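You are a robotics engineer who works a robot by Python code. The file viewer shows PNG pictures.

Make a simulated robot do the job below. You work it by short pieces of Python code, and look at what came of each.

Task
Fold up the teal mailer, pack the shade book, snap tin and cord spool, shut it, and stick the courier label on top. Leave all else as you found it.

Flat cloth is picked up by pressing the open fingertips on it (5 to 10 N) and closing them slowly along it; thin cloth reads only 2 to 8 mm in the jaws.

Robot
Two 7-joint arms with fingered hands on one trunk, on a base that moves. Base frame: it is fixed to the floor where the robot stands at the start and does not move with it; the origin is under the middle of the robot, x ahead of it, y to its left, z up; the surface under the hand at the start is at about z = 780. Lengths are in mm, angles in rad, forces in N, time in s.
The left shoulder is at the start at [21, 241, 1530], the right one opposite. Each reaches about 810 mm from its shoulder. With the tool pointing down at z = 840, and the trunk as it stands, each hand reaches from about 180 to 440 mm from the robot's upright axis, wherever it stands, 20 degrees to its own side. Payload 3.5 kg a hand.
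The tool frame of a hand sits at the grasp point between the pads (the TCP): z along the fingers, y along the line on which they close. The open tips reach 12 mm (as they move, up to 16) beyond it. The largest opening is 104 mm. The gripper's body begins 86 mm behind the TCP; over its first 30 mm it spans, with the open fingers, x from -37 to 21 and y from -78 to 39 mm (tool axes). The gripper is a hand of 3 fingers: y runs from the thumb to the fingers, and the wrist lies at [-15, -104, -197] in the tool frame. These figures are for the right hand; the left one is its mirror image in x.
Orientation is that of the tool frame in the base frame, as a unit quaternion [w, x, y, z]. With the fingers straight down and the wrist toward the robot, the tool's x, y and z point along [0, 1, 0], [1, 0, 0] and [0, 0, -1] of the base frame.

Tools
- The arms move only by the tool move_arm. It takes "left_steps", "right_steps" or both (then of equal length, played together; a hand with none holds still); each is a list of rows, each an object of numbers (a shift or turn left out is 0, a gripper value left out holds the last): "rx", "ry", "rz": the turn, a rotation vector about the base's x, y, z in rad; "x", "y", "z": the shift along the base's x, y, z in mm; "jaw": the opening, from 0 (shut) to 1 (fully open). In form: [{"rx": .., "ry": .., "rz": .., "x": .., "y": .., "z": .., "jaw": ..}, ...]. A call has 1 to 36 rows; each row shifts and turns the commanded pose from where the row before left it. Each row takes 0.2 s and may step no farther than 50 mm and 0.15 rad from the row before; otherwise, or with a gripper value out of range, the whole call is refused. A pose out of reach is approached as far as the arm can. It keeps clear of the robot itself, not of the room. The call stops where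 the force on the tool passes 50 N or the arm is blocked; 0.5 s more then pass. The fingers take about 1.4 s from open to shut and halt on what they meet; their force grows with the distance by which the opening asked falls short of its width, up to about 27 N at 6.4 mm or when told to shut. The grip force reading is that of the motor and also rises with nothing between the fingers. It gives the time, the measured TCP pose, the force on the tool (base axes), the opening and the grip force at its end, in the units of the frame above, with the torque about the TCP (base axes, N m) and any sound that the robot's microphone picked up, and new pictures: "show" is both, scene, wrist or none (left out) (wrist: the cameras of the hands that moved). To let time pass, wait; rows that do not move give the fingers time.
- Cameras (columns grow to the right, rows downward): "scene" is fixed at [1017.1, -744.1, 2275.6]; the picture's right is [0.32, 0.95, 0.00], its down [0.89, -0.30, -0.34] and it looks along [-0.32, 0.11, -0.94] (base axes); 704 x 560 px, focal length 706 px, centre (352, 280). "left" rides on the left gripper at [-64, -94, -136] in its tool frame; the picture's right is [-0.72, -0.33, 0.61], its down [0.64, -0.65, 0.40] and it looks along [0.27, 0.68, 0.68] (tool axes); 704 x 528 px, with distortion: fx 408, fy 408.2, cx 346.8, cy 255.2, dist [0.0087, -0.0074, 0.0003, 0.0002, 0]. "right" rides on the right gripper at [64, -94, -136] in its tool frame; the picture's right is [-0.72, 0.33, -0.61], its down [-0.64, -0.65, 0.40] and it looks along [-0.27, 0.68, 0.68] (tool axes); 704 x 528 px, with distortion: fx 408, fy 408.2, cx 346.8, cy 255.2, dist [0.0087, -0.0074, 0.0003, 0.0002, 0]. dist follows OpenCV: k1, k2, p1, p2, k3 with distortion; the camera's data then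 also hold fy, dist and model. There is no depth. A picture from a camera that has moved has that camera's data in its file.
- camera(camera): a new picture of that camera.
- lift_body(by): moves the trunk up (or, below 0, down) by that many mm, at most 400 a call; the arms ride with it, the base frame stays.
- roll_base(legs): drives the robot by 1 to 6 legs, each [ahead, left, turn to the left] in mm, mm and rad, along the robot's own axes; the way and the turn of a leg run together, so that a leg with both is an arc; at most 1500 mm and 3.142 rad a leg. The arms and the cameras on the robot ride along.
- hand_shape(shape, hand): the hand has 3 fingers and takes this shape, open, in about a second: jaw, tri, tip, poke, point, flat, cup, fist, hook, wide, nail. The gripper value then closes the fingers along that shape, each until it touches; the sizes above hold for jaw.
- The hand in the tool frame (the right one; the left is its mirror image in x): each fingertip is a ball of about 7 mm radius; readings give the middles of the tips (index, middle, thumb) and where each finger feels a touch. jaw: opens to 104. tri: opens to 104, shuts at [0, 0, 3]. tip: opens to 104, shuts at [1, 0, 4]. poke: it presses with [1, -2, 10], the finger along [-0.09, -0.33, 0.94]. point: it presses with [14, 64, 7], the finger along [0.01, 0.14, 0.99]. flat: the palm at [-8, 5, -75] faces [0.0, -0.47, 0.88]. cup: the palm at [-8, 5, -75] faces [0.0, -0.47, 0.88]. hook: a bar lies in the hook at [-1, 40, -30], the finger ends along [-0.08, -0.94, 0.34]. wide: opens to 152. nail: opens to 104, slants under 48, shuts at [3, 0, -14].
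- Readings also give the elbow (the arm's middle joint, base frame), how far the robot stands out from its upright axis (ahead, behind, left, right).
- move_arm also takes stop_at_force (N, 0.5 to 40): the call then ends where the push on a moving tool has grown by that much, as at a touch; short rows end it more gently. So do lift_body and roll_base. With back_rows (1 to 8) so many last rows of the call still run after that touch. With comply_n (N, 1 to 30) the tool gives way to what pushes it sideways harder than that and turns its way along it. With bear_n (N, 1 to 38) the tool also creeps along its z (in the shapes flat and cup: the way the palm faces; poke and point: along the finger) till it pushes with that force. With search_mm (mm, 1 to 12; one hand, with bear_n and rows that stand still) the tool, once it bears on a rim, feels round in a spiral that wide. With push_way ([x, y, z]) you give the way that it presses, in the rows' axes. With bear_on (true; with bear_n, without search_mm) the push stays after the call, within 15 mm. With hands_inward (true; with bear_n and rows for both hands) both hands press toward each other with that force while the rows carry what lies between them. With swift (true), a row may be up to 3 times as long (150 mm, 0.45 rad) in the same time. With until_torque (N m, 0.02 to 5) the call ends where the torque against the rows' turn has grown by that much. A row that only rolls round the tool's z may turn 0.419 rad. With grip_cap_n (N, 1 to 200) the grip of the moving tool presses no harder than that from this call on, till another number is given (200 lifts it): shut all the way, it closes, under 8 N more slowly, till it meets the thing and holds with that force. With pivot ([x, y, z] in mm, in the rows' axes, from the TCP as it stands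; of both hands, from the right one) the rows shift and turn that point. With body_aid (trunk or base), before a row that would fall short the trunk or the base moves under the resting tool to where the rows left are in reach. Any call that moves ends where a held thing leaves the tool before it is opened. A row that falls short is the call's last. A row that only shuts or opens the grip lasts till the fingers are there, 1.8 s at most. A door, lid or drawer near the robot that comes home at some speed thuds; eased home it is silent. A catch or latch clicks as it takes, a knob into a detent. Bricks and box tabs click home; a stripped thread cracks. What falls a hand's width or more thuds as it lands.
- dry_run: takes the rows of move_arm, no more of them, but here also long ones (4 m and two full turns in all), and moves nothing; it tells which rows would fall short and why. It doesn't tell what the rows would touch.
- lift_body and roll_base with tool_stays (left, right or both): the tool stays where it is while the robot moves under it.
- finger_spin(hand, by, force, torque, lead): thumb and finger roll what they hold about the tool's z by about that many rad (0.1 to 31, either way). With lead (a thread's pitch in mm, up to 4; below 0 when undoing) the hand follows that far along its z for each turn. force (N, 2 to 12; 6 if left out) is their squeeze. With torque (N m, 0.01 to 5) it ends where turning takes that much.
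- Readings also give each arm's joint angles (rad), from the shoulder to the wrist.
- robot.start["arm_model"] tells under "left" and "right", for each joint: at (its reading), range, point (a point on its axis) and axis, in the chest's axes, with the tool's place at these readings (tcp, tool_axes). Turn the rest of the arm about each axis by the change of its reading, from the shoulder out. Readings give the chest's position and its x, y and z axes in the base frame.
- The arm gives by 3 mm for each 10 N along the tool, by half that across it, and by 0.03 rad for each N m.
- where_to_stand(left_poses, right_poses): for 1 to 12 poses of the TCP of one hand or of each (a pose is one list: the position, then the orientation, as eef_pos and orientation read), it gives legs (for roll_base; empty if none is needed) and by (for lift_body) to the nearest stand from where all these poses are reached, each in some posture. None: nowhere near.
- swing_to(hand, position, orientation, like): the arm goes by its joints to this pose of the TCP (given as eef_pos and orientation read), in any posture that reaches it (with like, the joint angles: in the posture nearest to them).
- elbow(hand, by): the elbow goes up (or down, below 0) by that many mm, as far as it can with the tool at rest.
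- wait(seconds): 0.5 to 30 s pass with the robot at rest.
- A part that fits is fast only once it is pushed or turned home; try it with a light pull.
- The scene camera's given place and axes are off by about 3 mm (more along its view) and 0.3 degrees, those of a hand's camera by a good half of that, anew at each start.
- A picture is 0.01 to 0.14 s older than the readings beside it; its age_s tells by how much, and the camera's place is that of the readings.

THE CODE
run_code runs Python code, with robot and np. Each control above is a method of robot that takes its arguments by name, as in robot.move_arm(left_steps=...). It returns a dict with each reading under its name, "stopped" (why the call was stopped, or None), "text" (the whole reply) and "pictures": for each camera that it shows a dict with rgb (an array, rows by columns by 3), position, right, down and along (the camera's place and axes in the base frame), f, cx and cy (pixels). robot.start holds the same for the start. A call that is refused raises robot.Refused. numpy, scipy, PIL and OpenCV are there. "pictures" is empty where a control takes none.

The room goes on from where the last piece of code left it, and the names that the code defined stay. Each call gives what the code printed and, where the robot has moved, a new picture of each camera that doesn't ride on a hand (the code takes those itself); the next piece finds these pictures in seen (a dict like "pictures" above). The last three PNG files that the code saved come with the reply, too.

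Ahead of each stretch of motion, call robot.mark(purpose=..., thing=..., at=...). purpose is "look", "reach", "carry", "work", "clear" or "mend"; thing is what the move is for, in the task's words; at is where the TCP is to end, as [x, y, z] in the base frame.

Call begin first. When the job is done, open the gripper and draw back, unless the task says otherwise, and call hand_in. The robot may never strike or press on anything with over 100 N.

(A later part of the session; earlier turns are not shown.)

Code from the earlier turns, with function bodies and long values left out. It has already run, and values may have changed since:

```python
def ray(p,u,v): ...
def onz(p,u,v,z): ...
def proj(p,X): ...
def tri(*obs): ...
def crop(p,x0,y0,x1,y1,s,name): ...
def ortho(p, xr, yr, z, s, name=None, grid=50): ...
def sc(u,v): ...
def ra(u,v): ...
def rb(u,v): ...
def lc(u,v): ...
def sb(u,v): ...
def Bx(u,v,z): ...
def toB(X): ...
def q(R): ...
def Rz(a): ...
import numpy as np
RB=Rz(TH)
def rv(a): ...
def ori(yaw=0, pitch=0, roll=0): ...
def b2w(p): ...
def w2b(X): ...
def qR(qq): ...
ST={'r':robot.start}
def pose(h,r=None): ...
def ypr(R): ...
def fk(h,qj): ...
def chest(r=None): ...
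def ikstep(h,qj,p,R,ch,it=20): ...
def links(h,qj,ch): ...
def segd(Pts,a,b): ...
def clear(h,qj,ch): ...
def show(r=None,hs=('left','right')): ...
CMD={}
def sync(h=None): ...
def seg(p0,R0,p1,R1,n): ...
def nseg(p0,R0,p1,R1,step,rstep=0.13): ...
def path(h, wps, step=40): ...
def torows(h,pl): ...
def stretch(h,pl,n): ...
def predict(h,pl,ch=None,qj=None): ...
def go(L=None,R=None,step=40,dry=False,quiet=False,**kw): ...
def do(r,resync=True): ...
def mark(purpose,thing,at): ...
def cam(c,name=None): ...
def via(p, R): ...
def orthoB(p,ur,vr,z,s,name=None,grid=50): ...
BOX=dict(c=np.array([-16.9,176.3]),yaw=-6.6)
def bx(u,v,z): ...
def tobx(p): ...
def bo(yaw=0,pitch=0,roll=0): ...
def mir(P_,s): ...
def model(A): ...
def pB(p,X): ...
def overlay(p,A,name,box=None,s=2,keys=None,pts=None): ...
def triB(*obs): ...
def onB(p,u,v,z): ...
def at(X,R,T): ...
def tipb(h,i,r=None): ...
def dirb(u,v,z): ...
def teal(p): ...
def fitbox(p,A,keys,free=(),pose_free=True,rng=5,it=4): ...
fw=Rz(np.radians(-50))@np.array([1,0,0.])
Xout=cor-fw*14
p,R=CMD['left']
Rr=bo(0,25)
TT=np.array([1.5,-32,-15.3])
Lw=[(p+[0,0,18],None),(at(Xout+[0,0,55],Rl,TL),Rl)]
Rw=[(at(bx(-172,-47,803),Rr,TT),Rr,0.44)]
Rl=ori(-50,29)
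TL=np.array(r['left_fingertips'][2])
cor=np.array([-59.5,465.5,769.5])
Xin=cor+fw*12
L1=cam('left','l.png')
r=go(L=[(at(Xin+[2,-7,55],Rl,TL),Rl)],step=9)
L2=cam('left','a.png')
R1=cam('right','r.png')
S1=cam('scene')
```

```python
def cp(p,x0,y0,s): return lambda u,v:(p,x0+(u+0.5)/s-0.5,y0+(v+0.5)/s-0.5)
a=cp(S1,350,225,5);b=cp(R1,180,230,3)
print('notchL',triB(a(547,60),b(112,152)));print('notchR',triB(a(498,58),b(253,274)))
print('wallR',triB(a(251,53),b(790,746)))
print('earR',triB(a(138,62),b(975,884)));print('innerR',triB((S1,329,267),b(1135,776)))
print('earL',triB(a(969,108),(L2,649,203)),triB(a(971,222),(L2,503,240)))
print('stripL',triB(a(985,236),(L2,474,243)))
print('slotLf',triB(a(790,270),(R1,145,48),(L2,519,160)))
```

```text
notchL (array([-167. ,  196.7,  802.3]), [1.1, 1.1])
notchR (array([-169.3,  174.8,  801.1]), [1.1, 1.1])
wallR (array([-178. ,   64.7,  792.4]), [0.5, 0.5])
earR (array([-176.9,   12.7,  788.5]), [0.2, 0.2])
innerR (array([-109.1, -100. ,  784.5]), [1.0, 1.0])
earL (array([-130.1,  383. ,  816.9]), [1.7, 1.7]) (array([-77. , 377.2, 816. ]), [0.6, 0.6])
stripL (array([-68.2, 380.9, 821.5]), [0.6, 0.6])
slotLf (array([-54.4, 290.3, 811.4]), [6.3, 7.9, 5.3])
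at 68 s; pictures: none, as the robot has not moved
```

```python
sync()
p,R=CMD['left']
r=go(L=[(p+[0,-3,22],None)],step=8,quiet=True)
TT=np.array(ST['r']['right_fingertips'][2]);Rr=CMD['right'][1]
mark('reach','front wall of the mailer',at((-158,143,794),Rr,TT))
r=go(R=[(at((-182,144,799),Rr,TT),None),(at((-171,143.5,795),Rr,TT),None),(at((-158,143,794),Rr,TT),None)],step=7)
show()
R1=cam('right','r.png');L2=cam('left','l.png')
```

```text
t 70.4 stopped: None {}
R [-122.8  139.8  793.6] ypr [-4.9 24.9  0.1] F [ 0.6 -1.2  0. ] w 45.7 gf 0.0 nail el [-450.  -97.  945.] clr 86
   tips [[-101.1, 139.5, 819.0], [-146.9, 133.2, 834.7], [-155.7, 143.8, 795.0]] q [0.25, 0.05, -1.03, 1.58, -0.86, -1.2, 1.3]
   extra {'left_touch': [None, None, [-2.7, -24.5, -21.2]], "right joints allow a turn about the tool's z of": [0.175, -4.887], 'stops so far': 1}
t 70.4 stopped: None {}
L [-29.8 422.3 845.7] ypr [-49.8  29.1   0.1] F [-0.7 -0.4 -1.1] w 42.4 gf 0.1 nail el [-365.  616. 1132.] clr 531
   tips [[-18.9, 408.2, 872.0], [-40.3, 448.0, 884.6], [-52.8, 445.5, 845.0]] q [1.03, 1.03, -1.56, 1.28, 0.04, 0.52, 1.06]
R [-122.8  139.8  793.6] ypr [-4.9 24.9  0.1] F [ 0.6 -1.2  0. ] w 45.7 gf 0.0 nail el [-450.  -97.  945.] clr 86
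   tips [[-101.1, 139.5, 819.0], [-146.9, 133.2, 834.7], [-155.7, 143.8, 795.0]] q [0.25, 0.05, -1.03, 1.58, -0.86, -1.2, 1.3]
   extra {'left_touch': [None, None, [-2.7, -24.5, -21.2]], "right joints allow a turn about the tool's z of": [0.175, -4.887], 'stops so far': 1}
at 70 s; pictures: scene, r.png, l.png
```

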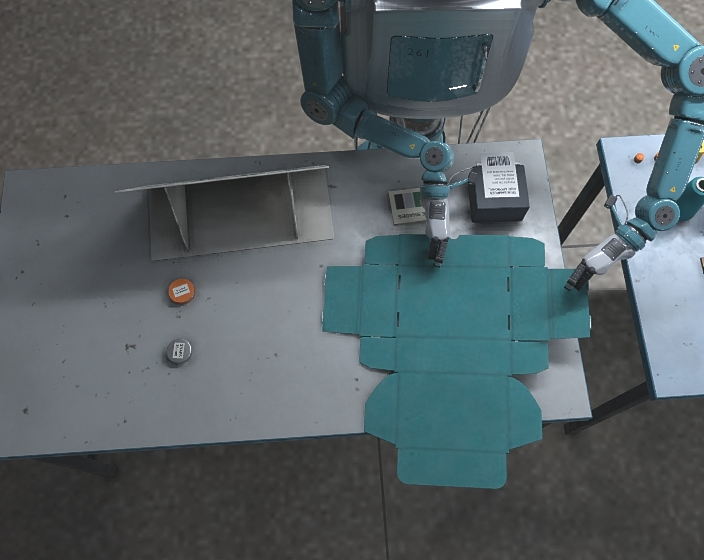

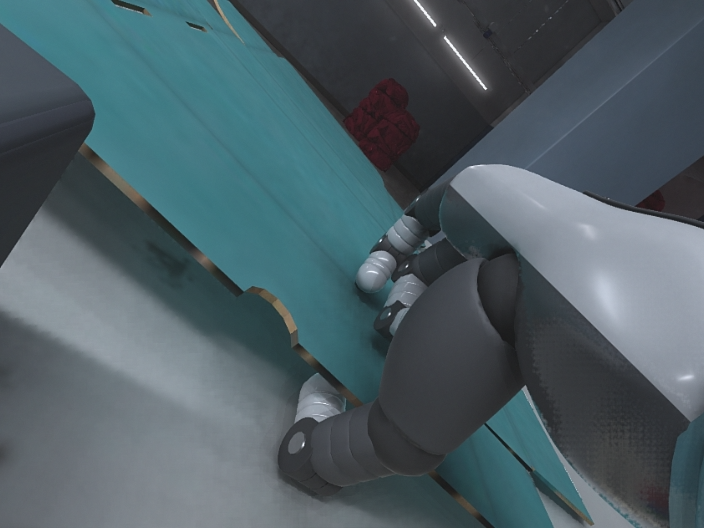

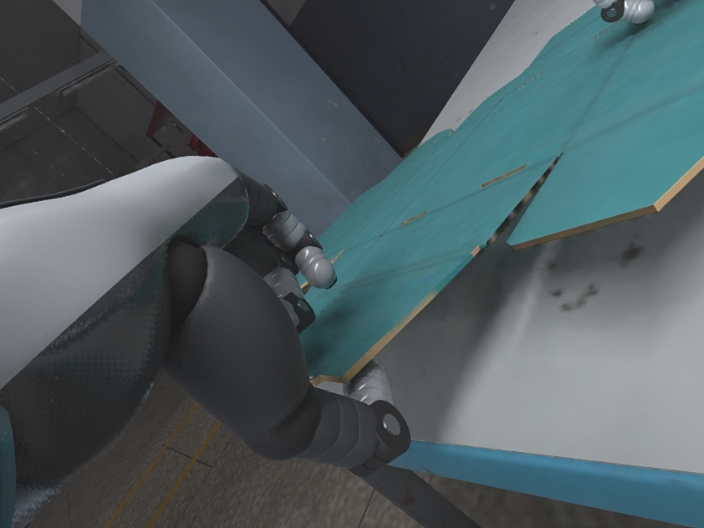

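```python
sync()
p,R=CMD['left']
mark('clear','teal mailer',p+[0,10,-70]-fw*26)
go(L=[(p+[0,9,-68],None,None,14),(p+[0,9,-72]-fw*28,None,None,14)])
Rt=ori(-72,0,7.6);H1=np.array([20,228,812.])
p,R=CMD['left']
mark('reach','teal mailer',H1-[0,0,19])
Lw=[(p+[0,0,45],None),((0,370,850),ori(-62,12,4),1.0),(H1,Rt,1.0)]
go(L=Lw,dry=True)
go(L=Lw,step=35)
S1=cam('scene');fitbox(S1,{},['iR','eBR','dL','dR','tuck']);print(tipb('left',0),tipb('left',2),tipb('right',2))
R1=cam('right','r.png')
```

```text
t 72.5 stopped: None {}
L [-46.  453.  776.3] ypr [-49.7  29.1   0.1] F [-0.4  0.4 -0.5] w 42.7 gf 0.1 nail el [-363.  593. 1085.] clr 531
   tips [[-35.0, 438.9, 802.6], [-56.5, 478.7, 815.2], [-67.8, 476.7, 775.5]] q [0.85, 0.9, -1.48, 0.95, 0.1, 0.73, 0.91]
   extra {'right_touch': [None, None, [0.7, -26.1, -20.8]], "left joints allow a turn about the tool's z of": [0.524, -4.014], 'stops so far': 1}
left pred clr [531, 531, 531, 531, 507, 476, 445, 416, 389] maxerr 0 elbow [-216.  434. 1180.] q [ 1.53  0.27 -2.28  0.98 -0.43  0.38  1.81] sh-wr 539
9 rows; every row is in reach
left fingertips at the last pose, as now bent (base frame): [[673.0, -361.0, 827.0], [678.0, -329.0, 861.0], [672.0, -304.0, 828.0]]
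t 74.9 stopped: None {}
L [ 19.2 228.5 813.5] ypr [-71.9   0.2   7.7] F [ 0.5 -0.2  0.2] w 98.6 gf 0.0 nail el [-217.  429. 1184.] clr 388
   tips [[38.3, 171.9, 812.0], [20.1, 233.4, 861.0], [1.1, 284.4, 810.9]] q [1.55, 0.26, -2.32, 0.99, -0.35, 0.36, 1.76]
   extra {'right_touch': [None, None, [1.0, -27.2, -20.5]], "left joints allow a turn about the tool's z of": [0.349, -2.618], 'stops so far': 1}
fit [-10.  171.5] -4.86 {} n 143 rms 0.9
[ 48.1   4.6 812. ] [  1.5 113.5 810.9] [-143.2  -40.6  794. ]
at 75 s; pictures: scene, r.png
```

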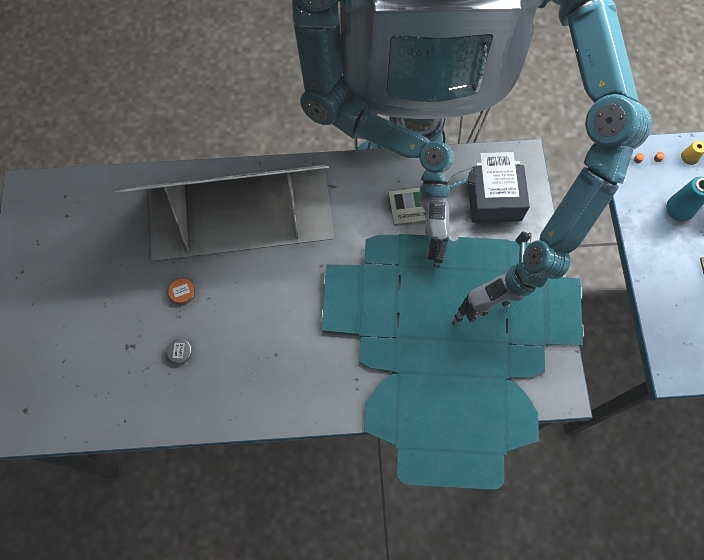

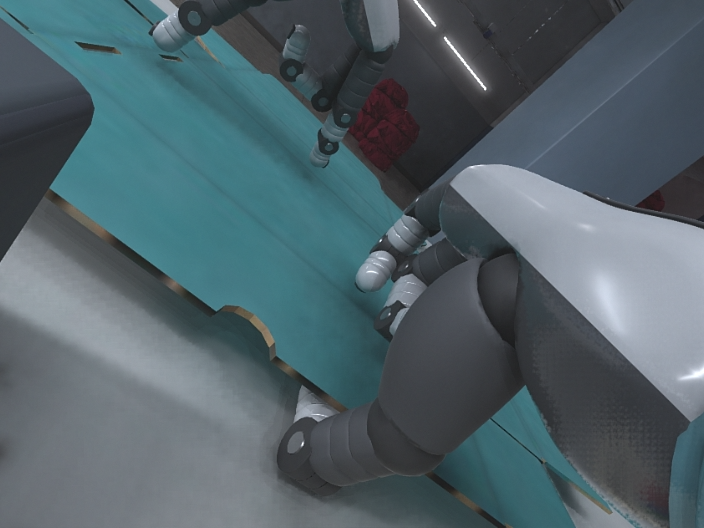

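```python
sync()
mark('work','teal mailer',(20,223,792))
go(L=[((20,223,793),None)],step=8,quiet=True)
p,R=CMD['left']
go(L=[(p,None)]*4,bear_n=12,push_way=[0,0,-1],bear_on=True)
S1=cam('scene');fitbox(S1,{},['iR','iL','eBR','eBL','dL','dR','tuck']);print(tipb('left',0),tipb('left',2),tipb('right',2))
show(hs=('right',))
Rr=CMD['right'][1];TT=np.array(ST['r']['right_fingertips'][2])
t0=tipb('right',2);d=np.array([-(t0[0]+81),t0[2]-781.2]);rad=np.linalg.norm(d);a0=np.degrees(np.arctan2(d[1],d[0]));print(rad,a0)
def arcF(a,rad=rad,v=t0[1]): return at(bx(-81-rad*np.cos(np.radians(a)),v,781.2+rad*np.sin(np.radians(a))),Rr,TT)
mark('work','front wall of the mailer',arcF(55))
r=go(R=[(arcF(a),None) for a in np.arange(a0+7,60,7)]+[(None,None)]*2)
R1=cam('right','r.png')
```

```text
t 77.2 stopped: None {}
L [ 21.8 223.5 792.6] ypr [-72.   -0.4   7.8] F [-1.3  3.8 10.9] w 88.6 gf 0.1 nail el [-219.  417. 1160.] clr 393
   tips [[39.0, 166.1, 790.2], [22.7, 227.8, 840.2], [3.1, 280.7, 792.3]] q [1.47, 0.22, -2.3, 0.87, -0.35, 0.39, 1.73]
   extra {'left_mean force': [-0.99, 2.73, 9.44], 'left_still pressing with': 12, 'left_touch': [[-2.3, 61.9, 6.7], None, [-3.5, -67.9, 6.9]], 'right_mean force': [0.67, -0.98, -2.8], 'right_touch': [None, None, [1.3, -26.7, -19.1]], "left joints allow a turn about the tool's z of": [0.349, -2.443], 'stops so far': 1}
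fit [-10.2 170.9] -4.66 {} n 180 rms 0.73
[ 49.4  -0.8 790.2] [  4.3 110.5 792.3] [-144.1  -39.   790.4]
t 77.2 stopped: None {}
R [-122.8  140.   790.3] ypr [-4.7 25.  -0.1] F [ 0.3 -0.2 -4.4] w 46.1 gf 0.0 nail el [-449.  -98.  939.] clr 87
   tips [[-101.3, 139.8, 815.8], [-147.1, 133.4, 831.4], [-157.0, 143.7, 790.4]] q [0.25, 0.05, -1.03, 1.58, -0.87, -1.19, 1.31]
   extra {'left_mean force': [-0.99, 2.73, 9.44], 'left_still pressing with': 12, 'left_touch': [[-2.3, 61.9, 6.7], None, [-3.5, -67.9, 6.9]], 'right_mean force': [0.67, -0.98, -2.8], 'right_touch': [None, None, [1.3, -26.7, -19.1]], "left joints allow a turn about the tool's z of": [0.349, -2.443], 'stops so far': 1}
63.76715455467649 8.295292655744834
t 79.8 stopped: None {}
R [-96.6 137.5 833.6] ypr [-4.7 25.1  0. ] F [-3.3 -2.7 -3.9] w 45.8 gf 0.1 nail el [-427.  -98.  947.] clr 75
   tips [[-75.1, 137.4, 859.1], [-120.9, 130.9, 874.6], [-130.8, 141.2, 833.6]] q [0.32, 0.05, -0.99, 1.66, -0.76, -1.25, 1.18]
   extra {'left_mean force': [2.62, 2.12, 11.63], 'left_still pressing with': 12, 'left_touch': [[-4.0, 54.7, 10.5], None, [-3.3, -65.9, 6.8]], 'right_mean force': [-5.0, -1.62, -3.25], 'right_touch': [None, None, [0.9, -25.3, -16.0]], "right joints allow a turn about the tool's z of": [0.175, -4.887], 'stops so far': 1}
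at 80 s; pictures: scene, r.png
```

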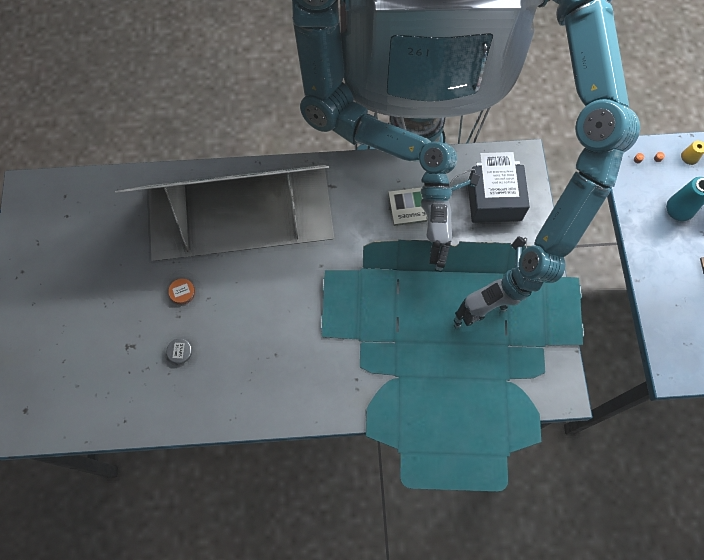

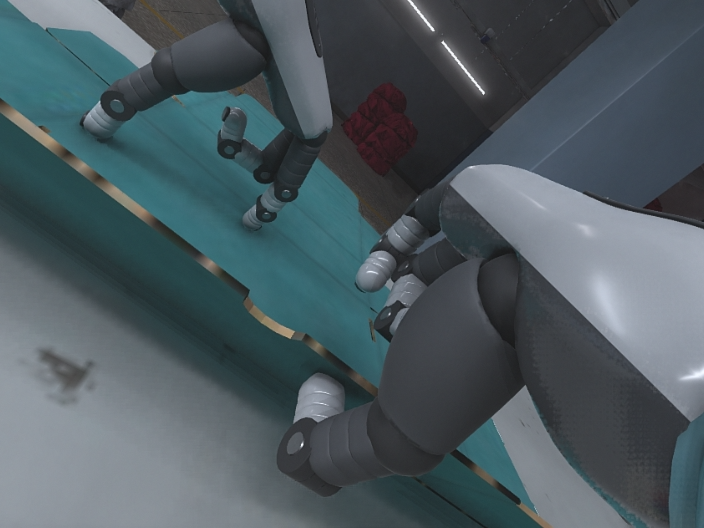

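```python
p,R=CMD['left']
go(L=[(p,None)]*3,bear_n=22,push_way=[0,0,-1],bear_on=True)
S1=cam('scene');fitbox(S1,{},['iR','iL','eBR','eBL','dL','dR','tuck'])
A=fitbox(S1,{'F':55},['F','eFR','eFL'],free=['F'],pose_free=False)
t0=tipb('right',2);d=np.array([-(t0[0]+81),t0[2]-781.2]);a0=np.degrees(np.arctan2(d[1],d[0]));print(t0,np.linalg.norm(d),a0)
overlay(S1,A,'a.png',(300,210,620,510),3)
```

```text
t 83.0 stopped: None {}
L [ 25.  222.8 794.4] ypr [-71.6   0.8   8.1] F [ 0.3  2.2 18.1] w 85.1 gf 0.2 nail el [-218.  419. 1160.] clr 394
   tips [[39.7, 177.3, 789.9], [25.4, 228.0, 841.9], [4.8, 277.1, 792.1]] q [1.46, 0.22, -2.26, 0.86, -0.35, 0.4, 1.7]
   extra {'left_mean force': [1.71, 2.19, 17.54], 'left_still pressing with': 22, 'left_touch': [[-3.5, 53.1, 10.2], None, [-5.1, -63.2, 7.9]], 'right_mean force': [-2.5, -0.61, -4.75], 'right_touch': [None, None, [0.9, -25.3, -16.7]], "left joints allow a turn about the tool's z of": [0.175, -1.745], 'stops so far': 1}
fit [ -3.6 168.8] -3.02 {} n 178 rms 0.72
fit [ -3.6 168.8] -3.02 {'F': np.float64(54.0)} n 31 rms 0.8
[-125.1  -32.9  833.8] 68.6408770340239 50.02342914083694
at 83 s; pictures: scene, a.png
```

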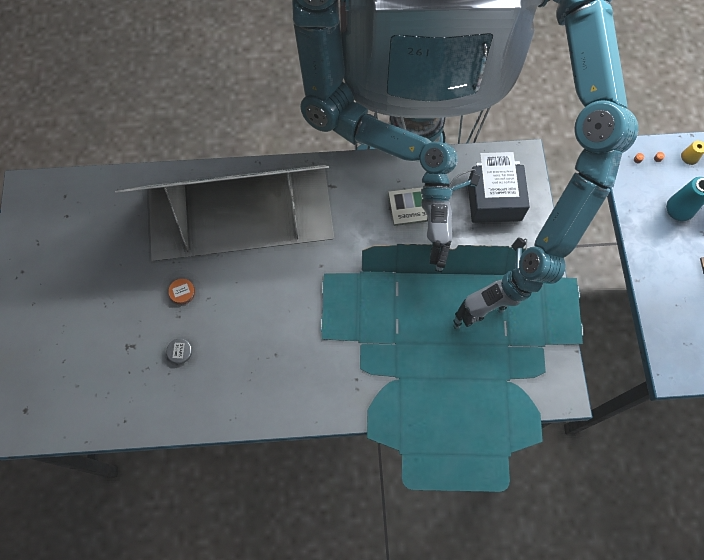

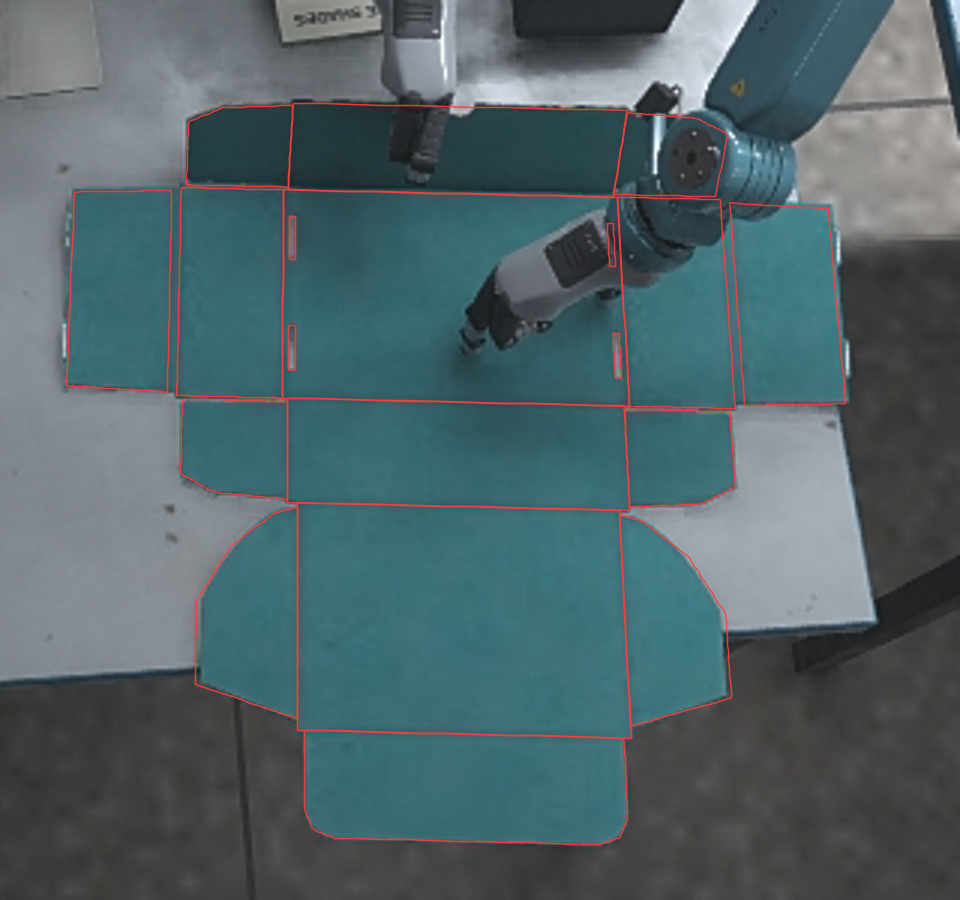

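```python
sync('right');Rr=CMD['right'][1];TT=np.array(ST['r']['right_fingertips'][2]);vv=t0[1]
def arcF(a,rad,v=vv): return at(bx(-81-rad*np.cos(np.radians(a)),v,781.2+rad*np.sin(np.radians(a))),Rr,TT)
mark('work','front wall of the mailer',arcF(122,64))
angs=np.linspace(58,122,9);rads=np.interp(angs,[50,80,122],[68,65,64])
r=go(R=[(arcF(a,ra_),None) for a,ra_ in zip(angs,rads)]+[(None,None)]*3)
S1=cam('scene');fitbox(S1,{},['iR','iL','eBR','eBL','dL','dR','tuck']);print(tipb('right',2))
A=fitbox(S1,{'F':128},['F','eFR','eFL'],free=['F'],pose_free=False)
R1=cam('right');overlay(R1,{'F':128},'a.png',None,1.5)
```

```text
t 86.2 stopped: None {}
R [-18.1 134.1 837.9] ypr [-5.  25.1 -0. ] F [-3.9  0.9 -0.4] w 45.2 gf 0.0 nail el [-375.  -83.  969.] clr 46
   tips [[3.5, 133.9, 863.4], [-42.3, 127.6, 879.0], [-52.5, 137.1, 838.3]] q [0.5, -0.01, -0.91, 1.42, -0.65, -1.12, 1.17]
   extra {'left_mean force': [1.58, 4.35, 22.19], 'left_still pressing with': 22, 'left_touch': [[-4.2, 53.4, 11.2], None, [-6.6, -63.8, 7.6]], 'right_mean force': [-3.75, 2.0, -0.76], 'right_touch': [None, None, [-2.2, -24.9, -6.0]], "right joints allow a turn about the tool's z of": [0.349, -2.793], 'stops so far': 1}
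fit [ -2.8 168.3] -2.68 {} n 180 rms 0.68
[-48.1 -33.4 838.3]
fit [ -2.8 168.3] -2.68 {'F': np.float64(-20.5)} n 13 rms 0.89
at 88 s; pictures: scene, a.png
```

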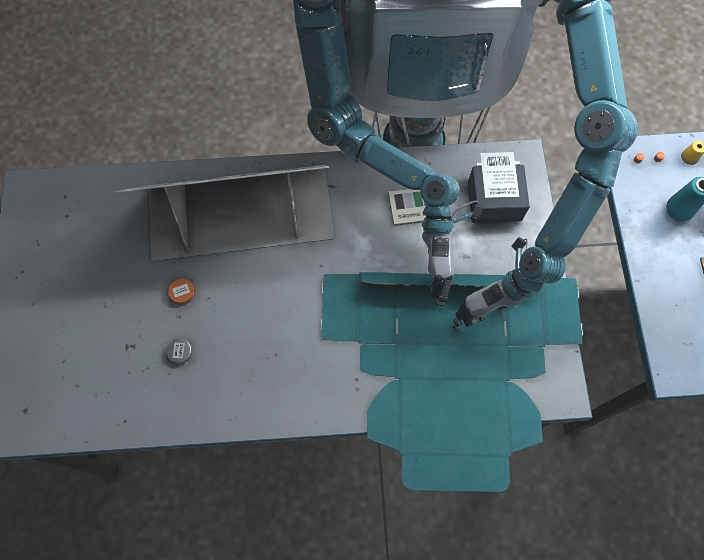

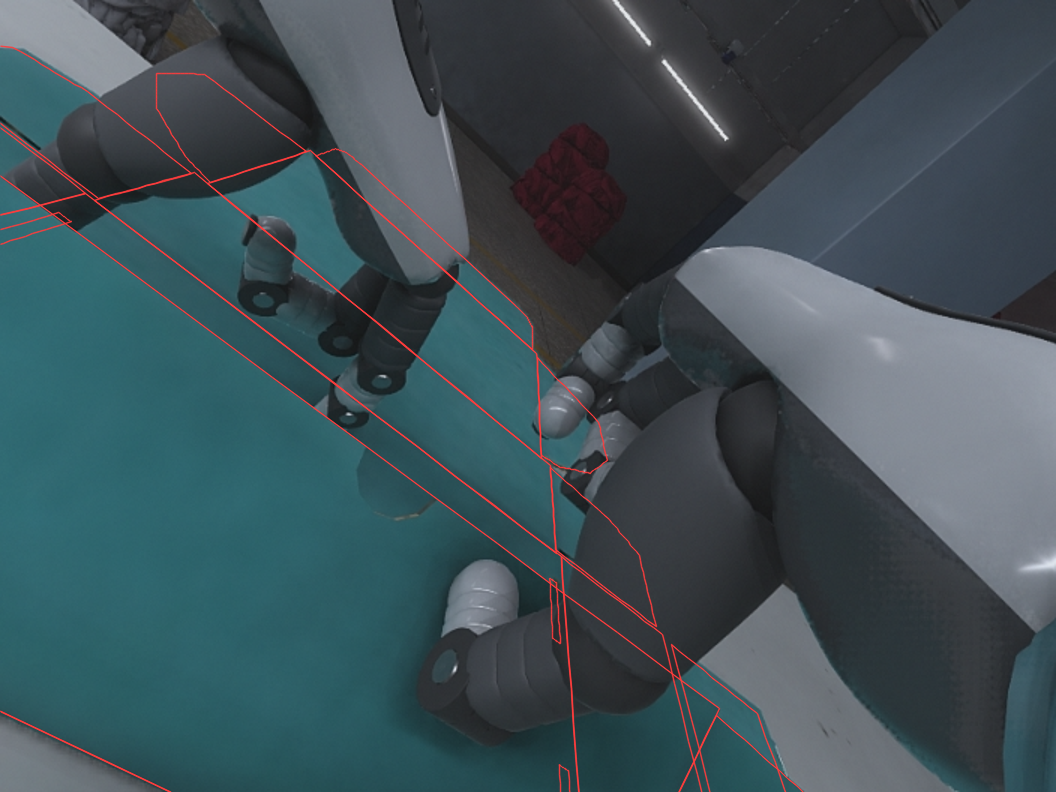

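```python
mark('clear','front wall of the mailer',arcF(66,70))
r=go(R=[(arcF(a,ra_),None) for a,ra_ in zip([108,94,80,66],[66,67,68,70])]+[(None,None)]*2)
S1=cam('scene');R1=cam('right')
overlay(R1,{'F':90},'a.png',None,1.5,keys=['F','eFR','eFL']);overlay(S1,{'F':90},'b.png',(330,220,600,330),5,keys=['F','eFR','eFL'])
```

```text
t 91.0 stopped: None {}
R [-79.6 134.9 845.4] ypr [-4.8 25.1  0. ] F [-1.1  0.8  0.4] w 45.7 gf 0.1 nail el [-418.  -94.  953.] clr 69
   tips [[-58.1, 134.7, 870.9], [-103.9, 128.3, 886.4], [-114.0, 137.8, 845.8]] q [0.35, 0.03, -0.96, 1.65, -0.73, -1.24, 1.14]
   extra {'left_mean force': [1.34, 4.91, 22.31], 'left_still pressing with': 22, 'left_touch': [[-4.0, 52.9, 11.3], None, [-6.6, -64.2, 7.8]], 'right_mean force': [-0.19, 0.27, 0.25], 'right_touch': [None, None, [0.8, -23.1, -14.0]], "right joints allow a turn about the tool's z of": [0.175, -4.712], 'stops so far': 1}
at 92 s; pictures: scene, a.png, b.png
```

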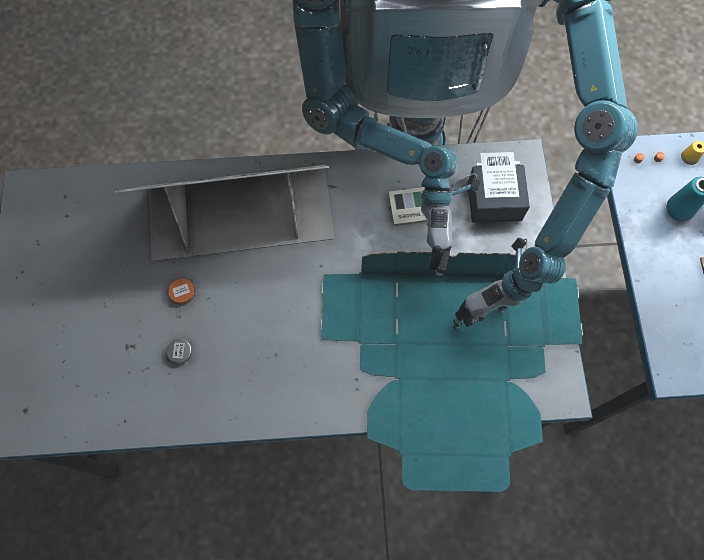

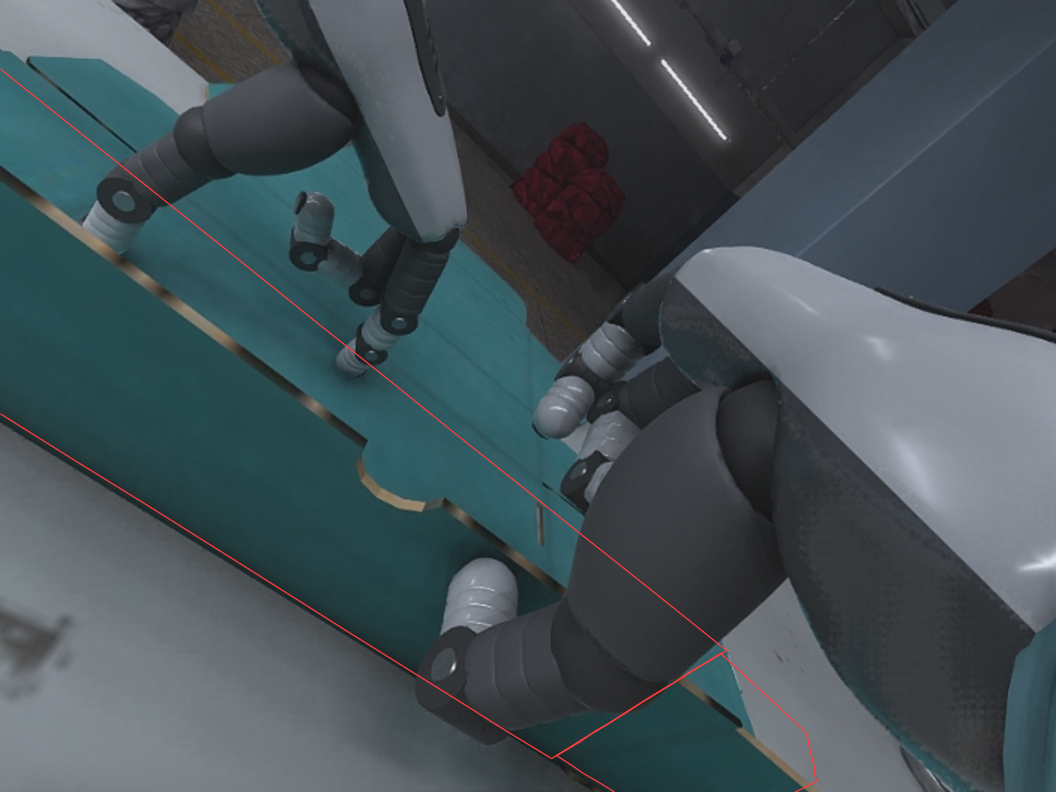

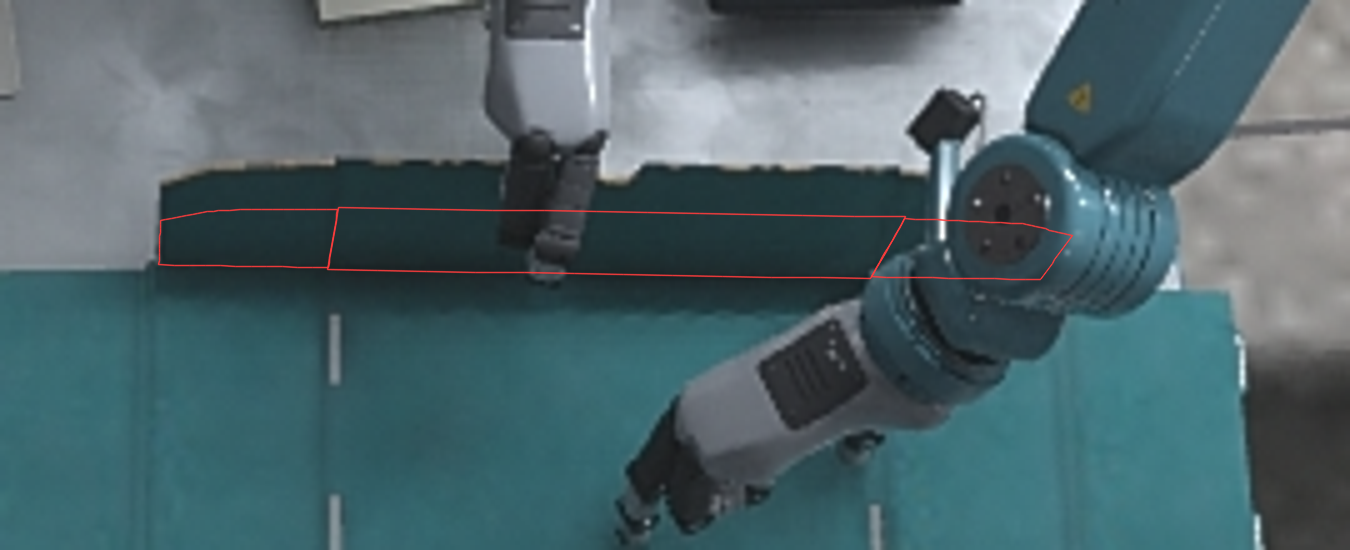

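```python
sync('right');Rr=CMD['right'][1];vv=tipb('right',2)[1]
mark('work','front wall of the mailer',arcF(146,62,vv))
angs=np.linspace(78,146,7);rads=np.interp(angs,[66,100,146],[68,65,62])
r=go(R=[(arcF(a,ra_,vv),None) for a,ra_ in zip(angs,rads)]+[(None,None)]*3)
print(tipb('right',2))
for k in range(3):
    w=robot.wait(seconds=2);ST['r']=w;print(w['clock'],(RB.T@np.array(w['right_ft_force'])).round(2),w.get('right_mean force'),w['right_moment'])
R1=cam('right');overlay(R1,{'F':155},'a.png',None,1.5,keys=['F','eFR','eFL'])
```

```text
t 94.2 stopped: None {}
R [ -1.9 131.2 823.4] ypr [-4.7 24.7  0.2] F [-14.5  -2.7  14.6] w 44.4 gf 0.0 nail el [-359.  -80.  977.] clr 38
   tips [[19.9, 130.9, 848.8], [-25.8, 124.4, 864.6], [-34.9, 133.5, 823.8]] q [0.56, -0.02, -0.93, 1.3, -0.62, -1.06, 1.23]
   extra {'left_mean force': [3.65, 1.26, 20.71], 'left_still pressing with': 22, 'left_touch': [[-3.0, 56.1, 9.8], None, [-4.5, -62.0, 8.2]], 'right_mean force': [-13.57, 2.02, 14.34], 'right_touch': [None, None, [-4.2, -24.1, -7.2]], "right joints allow a turn about the tool's z of": [0.349, -1.396], 'stops so far': 1}
[-30.4 -36.3 823.8]
96.5 [-11.66  -5.27  16.6 ] [-12.98, -0.82, 16.32] [0.1, 0.47, 0.08]
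98.6 [-11.92  -4.1   16.3 ] [-12.21, -0.98, 16.1] [0.08, 0.48, 0.1]
100.7 [-10.35  -3.09  16.  ] [-11.92, -0.41, 15.74] [0.11, 0.48, 0.05]
at 101 s; pictures: scene, a.png
```

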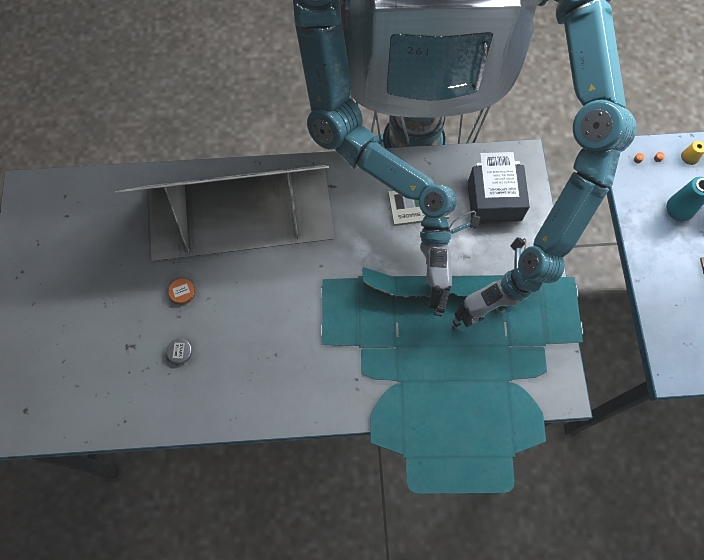

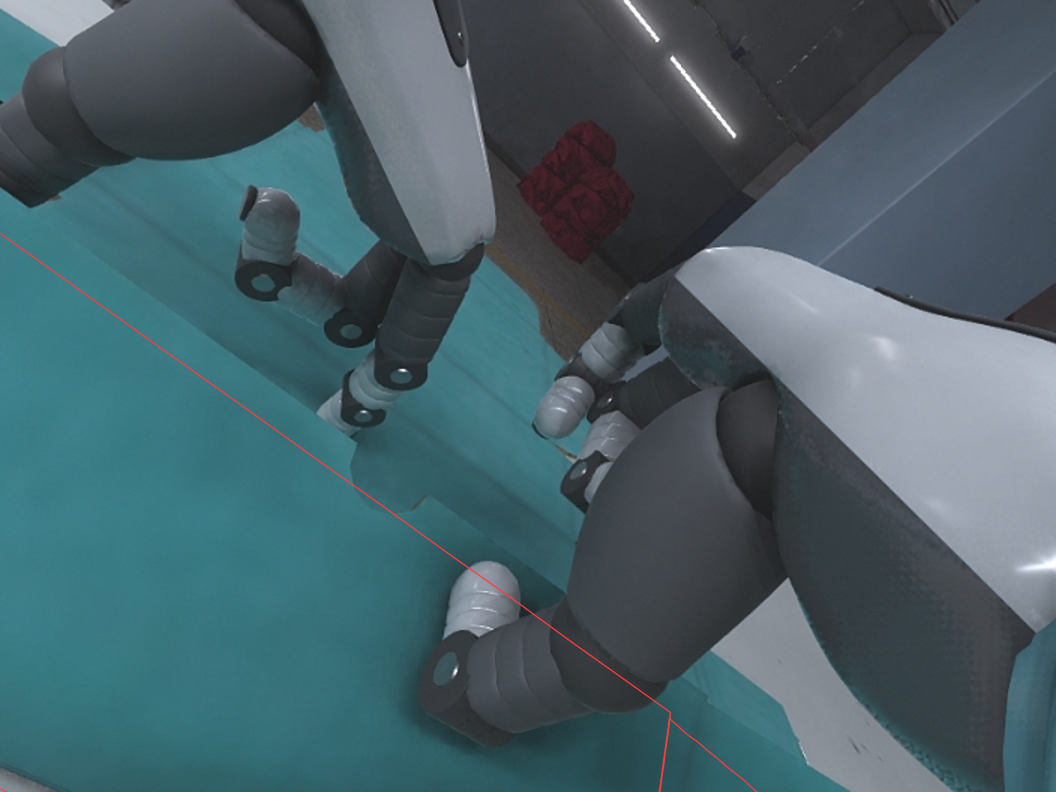

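```python
S1=cam('scene');overlay(S1,None,'b.png',(330,220,600,350),5)
mark('clear','front wall of the mailer',arcF(62,72,vv))
r=go(R=[(arcF(a,ra_,vv),None) for a,ra_ in zip([132,116,100,82,62],[63,65,67,69,72])]+[(None,None)]*2)
S1=cam('scene');R1=cam('right')
fitbox(S1,{},['iR','iL','eBR','eBL','dL','dR','tuck'])
overlay(R1,{'F':80},'a.png',None,1.5,keys=['F','eFR','eFL']);overlay(S1,{'F':80},'c.png',(330,220,600,350),5,keys=['F','eFR','eFL'])
```

```text
t 105.3 stopped: None {}
R [-84.1 132.9 846.3] ypr [-4.8 25.2 -0. ] F [0.1 0.4 0.9] w 45.7 gf 0.0 nail el [-416. -102.  953.] clr 64
   tips [[-62.6, 132.7, 871.9], [-108.5, 126.3, 887.3], [-118.4, 137.0, 846.4]] q [0.38, 0.06, -1.0, 1.67, -0.71, -1.27, 1.17]
   extra {'left_mean force': [2.35, 0.83, 21.87], 'left_still pressing with': 22, 'left_touch': [[-3.0, 55.2, 10.6], None, [-5.4, -63.4, 8.1]], 'right_mean force': [-0.25, -0.33, 0.04], "right joints allow a turn about the tool's z of": [0.349, -4.712], 'stops so far': 1}
fit [  1.3 167.3] -1.13 {} n 178 rms 0.62
at 106 s; pictures: scene, b.png, a.png, c.png
```

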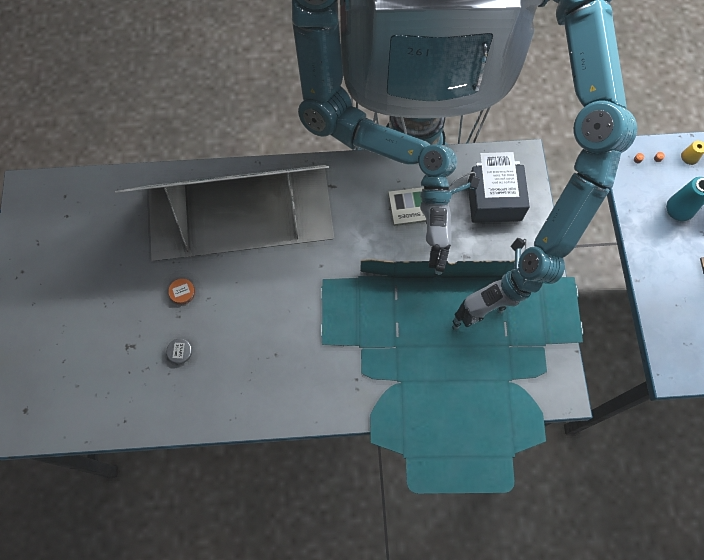

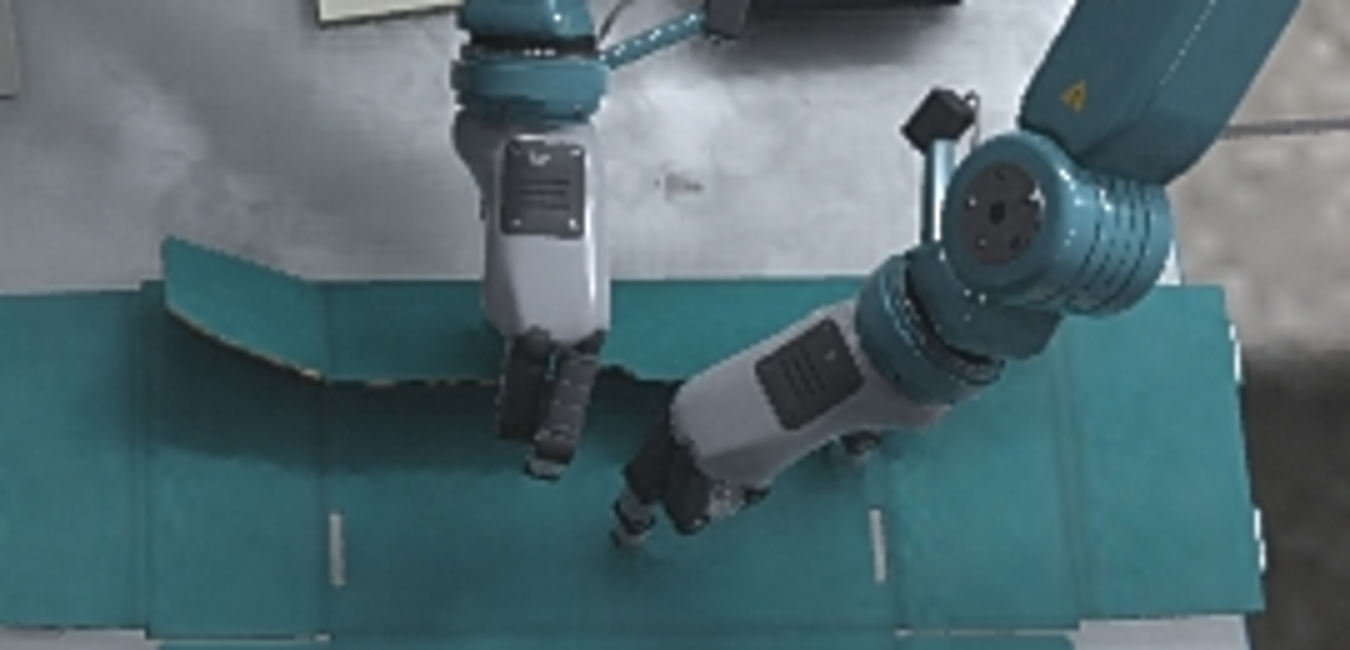

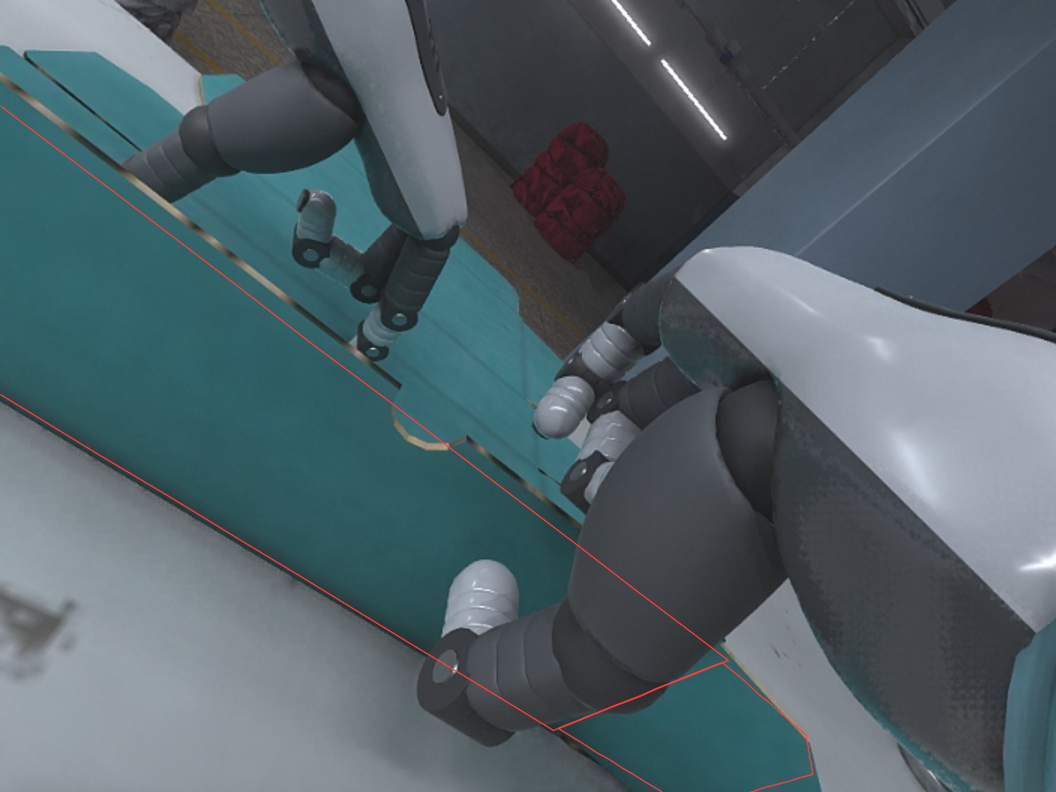

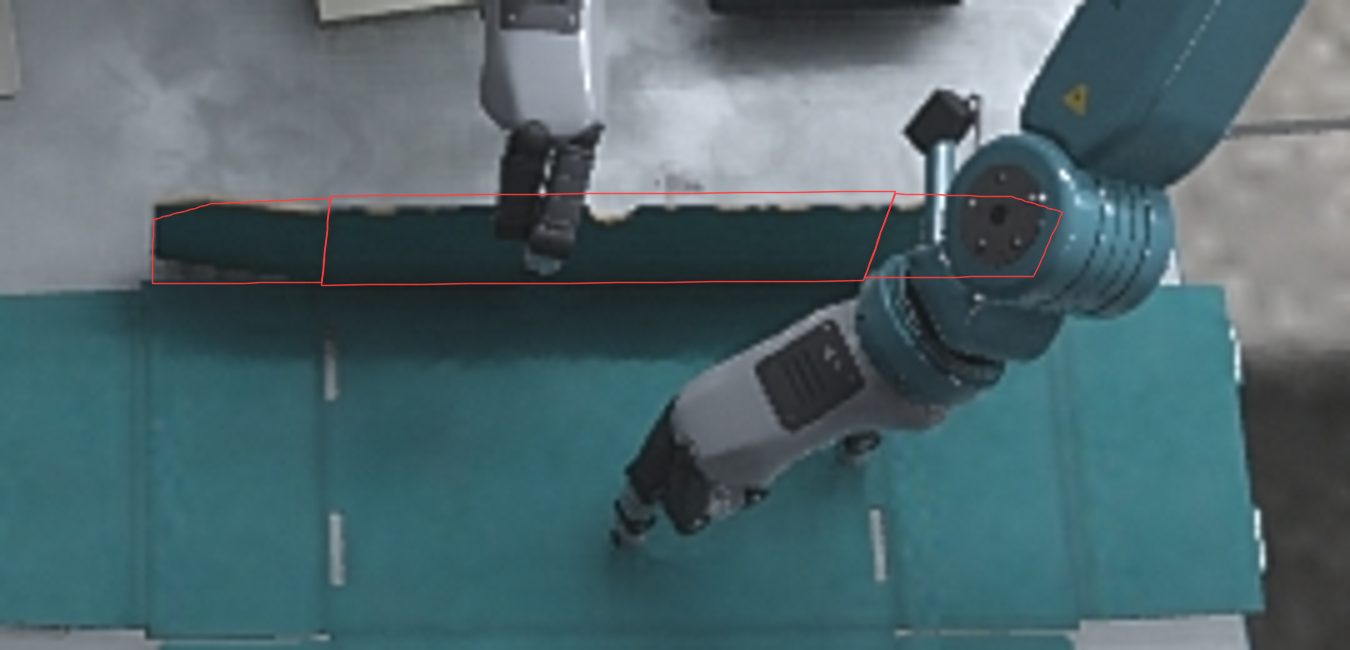

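```python
sync('right')
mark('reach','front wall of the mailer',bx(-86,-25,833))
go(R=[(bx(-88,-25,866),bo(0,0))],step=20,quiet=True)
do(robot.hand_shape(shape='jaw',hand='right'),False)
go(R=[(bx(-86,-25,834),bo(0,0),0.45)],step=11,quiet=True)
r=go(R=[(None,None,0.0)],grip_cap_n=24)
R1=cam('right','r.png')
```

```text
t 108.2 stopped: None {}
L [ 26.4 220.2 792.5] ypr [-71.5   0.9   8.1] F [ 2.6  0.9 20.6] w 86.0 gf 0.1 nail el [-219.  418. 1156.] clr 393
   tips [[42.7, 172.7, 789.1], [26.8, 225.5, 840.0], [6.4, 272.8, 790.2]] q [1.45, 0.22, -2.26, 0.85, -0.35, 0.4, 1.7]
R [-86.4 144.4 864.1] ypr [-1.4 -0.  -0.3] F [-1.1 -0.   0.8] w 97.0 gf 0.1 jaw el [-358.  -82.  980.] clr 40
   tips [[-28.5, 148.3, 861.4], [-32.6, 131.8, 859.3], [-145.7, 148.1, 862.1]] q [0.57, -0.02, -0.85, 1.65, -0.15, -1.56, 0.86]
   extra {'left_still pressing with': 22, 'left_touch': [[-2.6, 54.9, 9.9], None, [-5.9, -63.3, 7.8]], 'stops so far': 1}
t 112.4 stopped: None {}
R [-85.2 144.7 833. ] ypr [-1.5  0.  -0.2] F [ 1.9  0.9 -0.7] w 0.0 gf 24.2 jaw el [-363.  -80.  976.] clr 43
   tips [[-81.0, 149.7, 829.6], [-80.6, 133.1, 830.4], [-93.4, 145.3, 831.0]] q [0.54, -0.02, -0.86, 1.56, -0.18, -1.46, 0.89]
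   extra {'left_mean force': [2.2, 0.31, 21.28], 'left_still pressing with': 22, 'left_touch': [[-4.1, 56.1, 9.9], None, [-6.5, -62.2, 8.1]], 'right_mean force': [0.23, 0.13, 0.06], 'right_touch': [[5.0, -0.9, 5.3], [-11.5, -0.4, 3.2], [0.6, -1.8, 2.5]], "right joints allow a turn about the tool's z of": [0.349, -2.269], 'stops so far': 1}
at 113 s; pictures: scene, r.png
```

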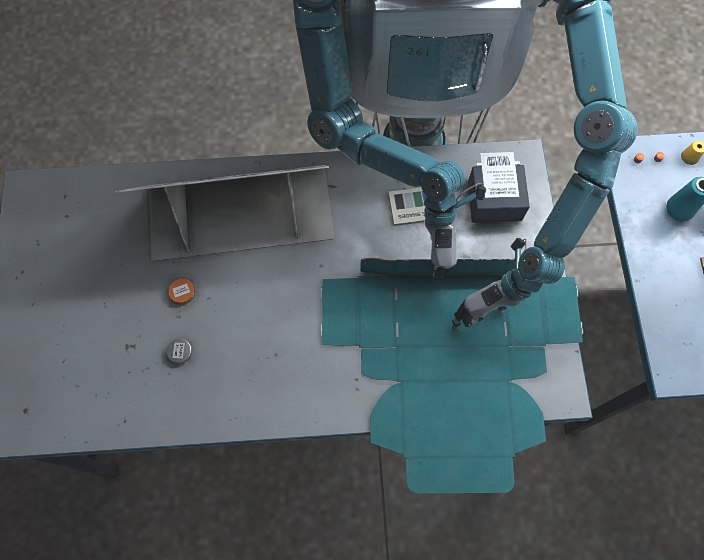

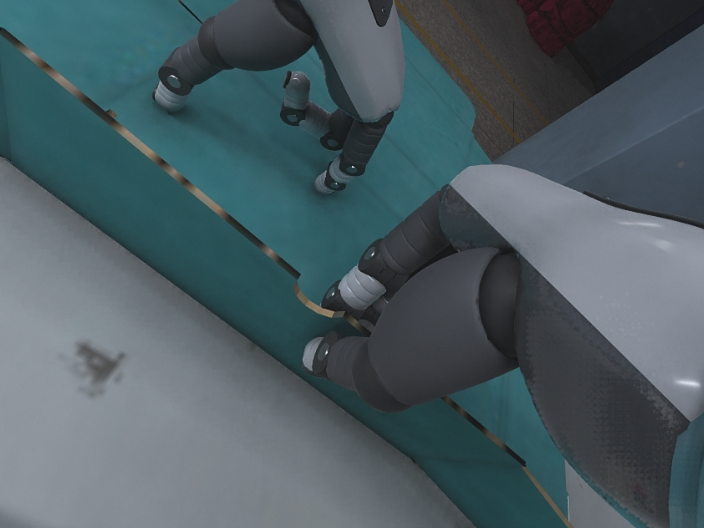

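```python
sync()
p,R=CMD['left']
mark('clear','teal mailer',p+[0,0,30])
go(L=[(p+[0,0,32],None)],step=16,quiet=True)
sync()
pb=tobx(CMD['right'][0]);old=dict(BOX)
BOX.update(c=np.array([-95,250.]),yaw=10.0)
tgtR=bx(*pb);Rg=bo(0,0)
mark('carry','teal mailer',tgtR)
Lw=[((25,300,880),ori(-62,10,0),0.4),((20,440,880),ori(-45,25,0),0.4)]
Rw=[(tgtR,Rg,None,12)]
go(L=Lw,R=Rw,dry=True)
go(L=Lw,R=Rw,step=30)
S1=cam('scene');fitbox(S1,{},['iR','iL','eBR','eBL','dL','dR','tuck'],rng=10)
overlay(S1,{'F':85},'a.png',(340,190,660,490),3)
```

```text
left pred clr [399, 415, 431, 449, 469, 491, 513, 531, 531, 531] maxerr 0 elbow [-335.  609. 1155.] q [ 1.23  0.98 -1.68  1.2  -0.13  0.46  1.37] sh-wr 511
right pred clr [45, 48, 51, 53, 56, 59, 62, 64, 67, 70] maxerr 0 elbow [-399.  -63.  960.] q [ 0.43 -0.06 -1.05  1.71 -0.24 -1.52  0.87] sh-wr 424
10 rows; every row is in reach
left fingertips at the last pose, as now bent (base frame): [[762.0, -175.0, 902.0], [735.0, -104.0, 922.0], [713.0, -81.0, 855.0]]
right fingertips at the last pose, as now bent (base frame): [[488.0, -287.0, 829.0], [487.0, -303.0, 830.0], [476.0, -291.0, 831.0]]
t 117.2 stopped: None {}
L [ 19.5 440.7 879.2] ypr [-45.2  24.5   0.2] F [-0.1 -0.3 -0.2] w 41.7 gf 0.1 nail el [-336.  612. 1156.] clr 531
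   tips [[32.8, 425.7, 904.4], [9.3, 463.2, 920.1], [-4.5, 462.6, 880.5]] q [1.25, 0.98, -1.69, 1.2, -0.13, 0.47, 1.37]
R [-174.6  211.7  833.3] ypr [10.  -0.2  0.2] F [ 0.9 -0.1 -0.7] w 0.0 gf 23.5 jaw el [-380.  -72.  969.] clr 55
   tips [[-171.2, 218.3, 829.2], [-169.2, 202.3, 830.4], [-182.8, 211.1, 831.6]] q [0.5, -0.03, -1.12, 1.71, -0.18, -1.54, 0.95]
   extra {'right_touch': [[6.0, 1.8, 5.2], [-9.3, -1.9, 2.5], [0.6, -3.8, 2.0]], "left joints allow a turn about the tool's z of": [0.873, -3.665], "right joints allow a turn about the tool's z of": [0.175, -2.793], 'stops so far': 1}
fit [-96.4 238.5] 1.53 {} n 149 rms 1.7
at 117 s; pictures: scene, a.png
```

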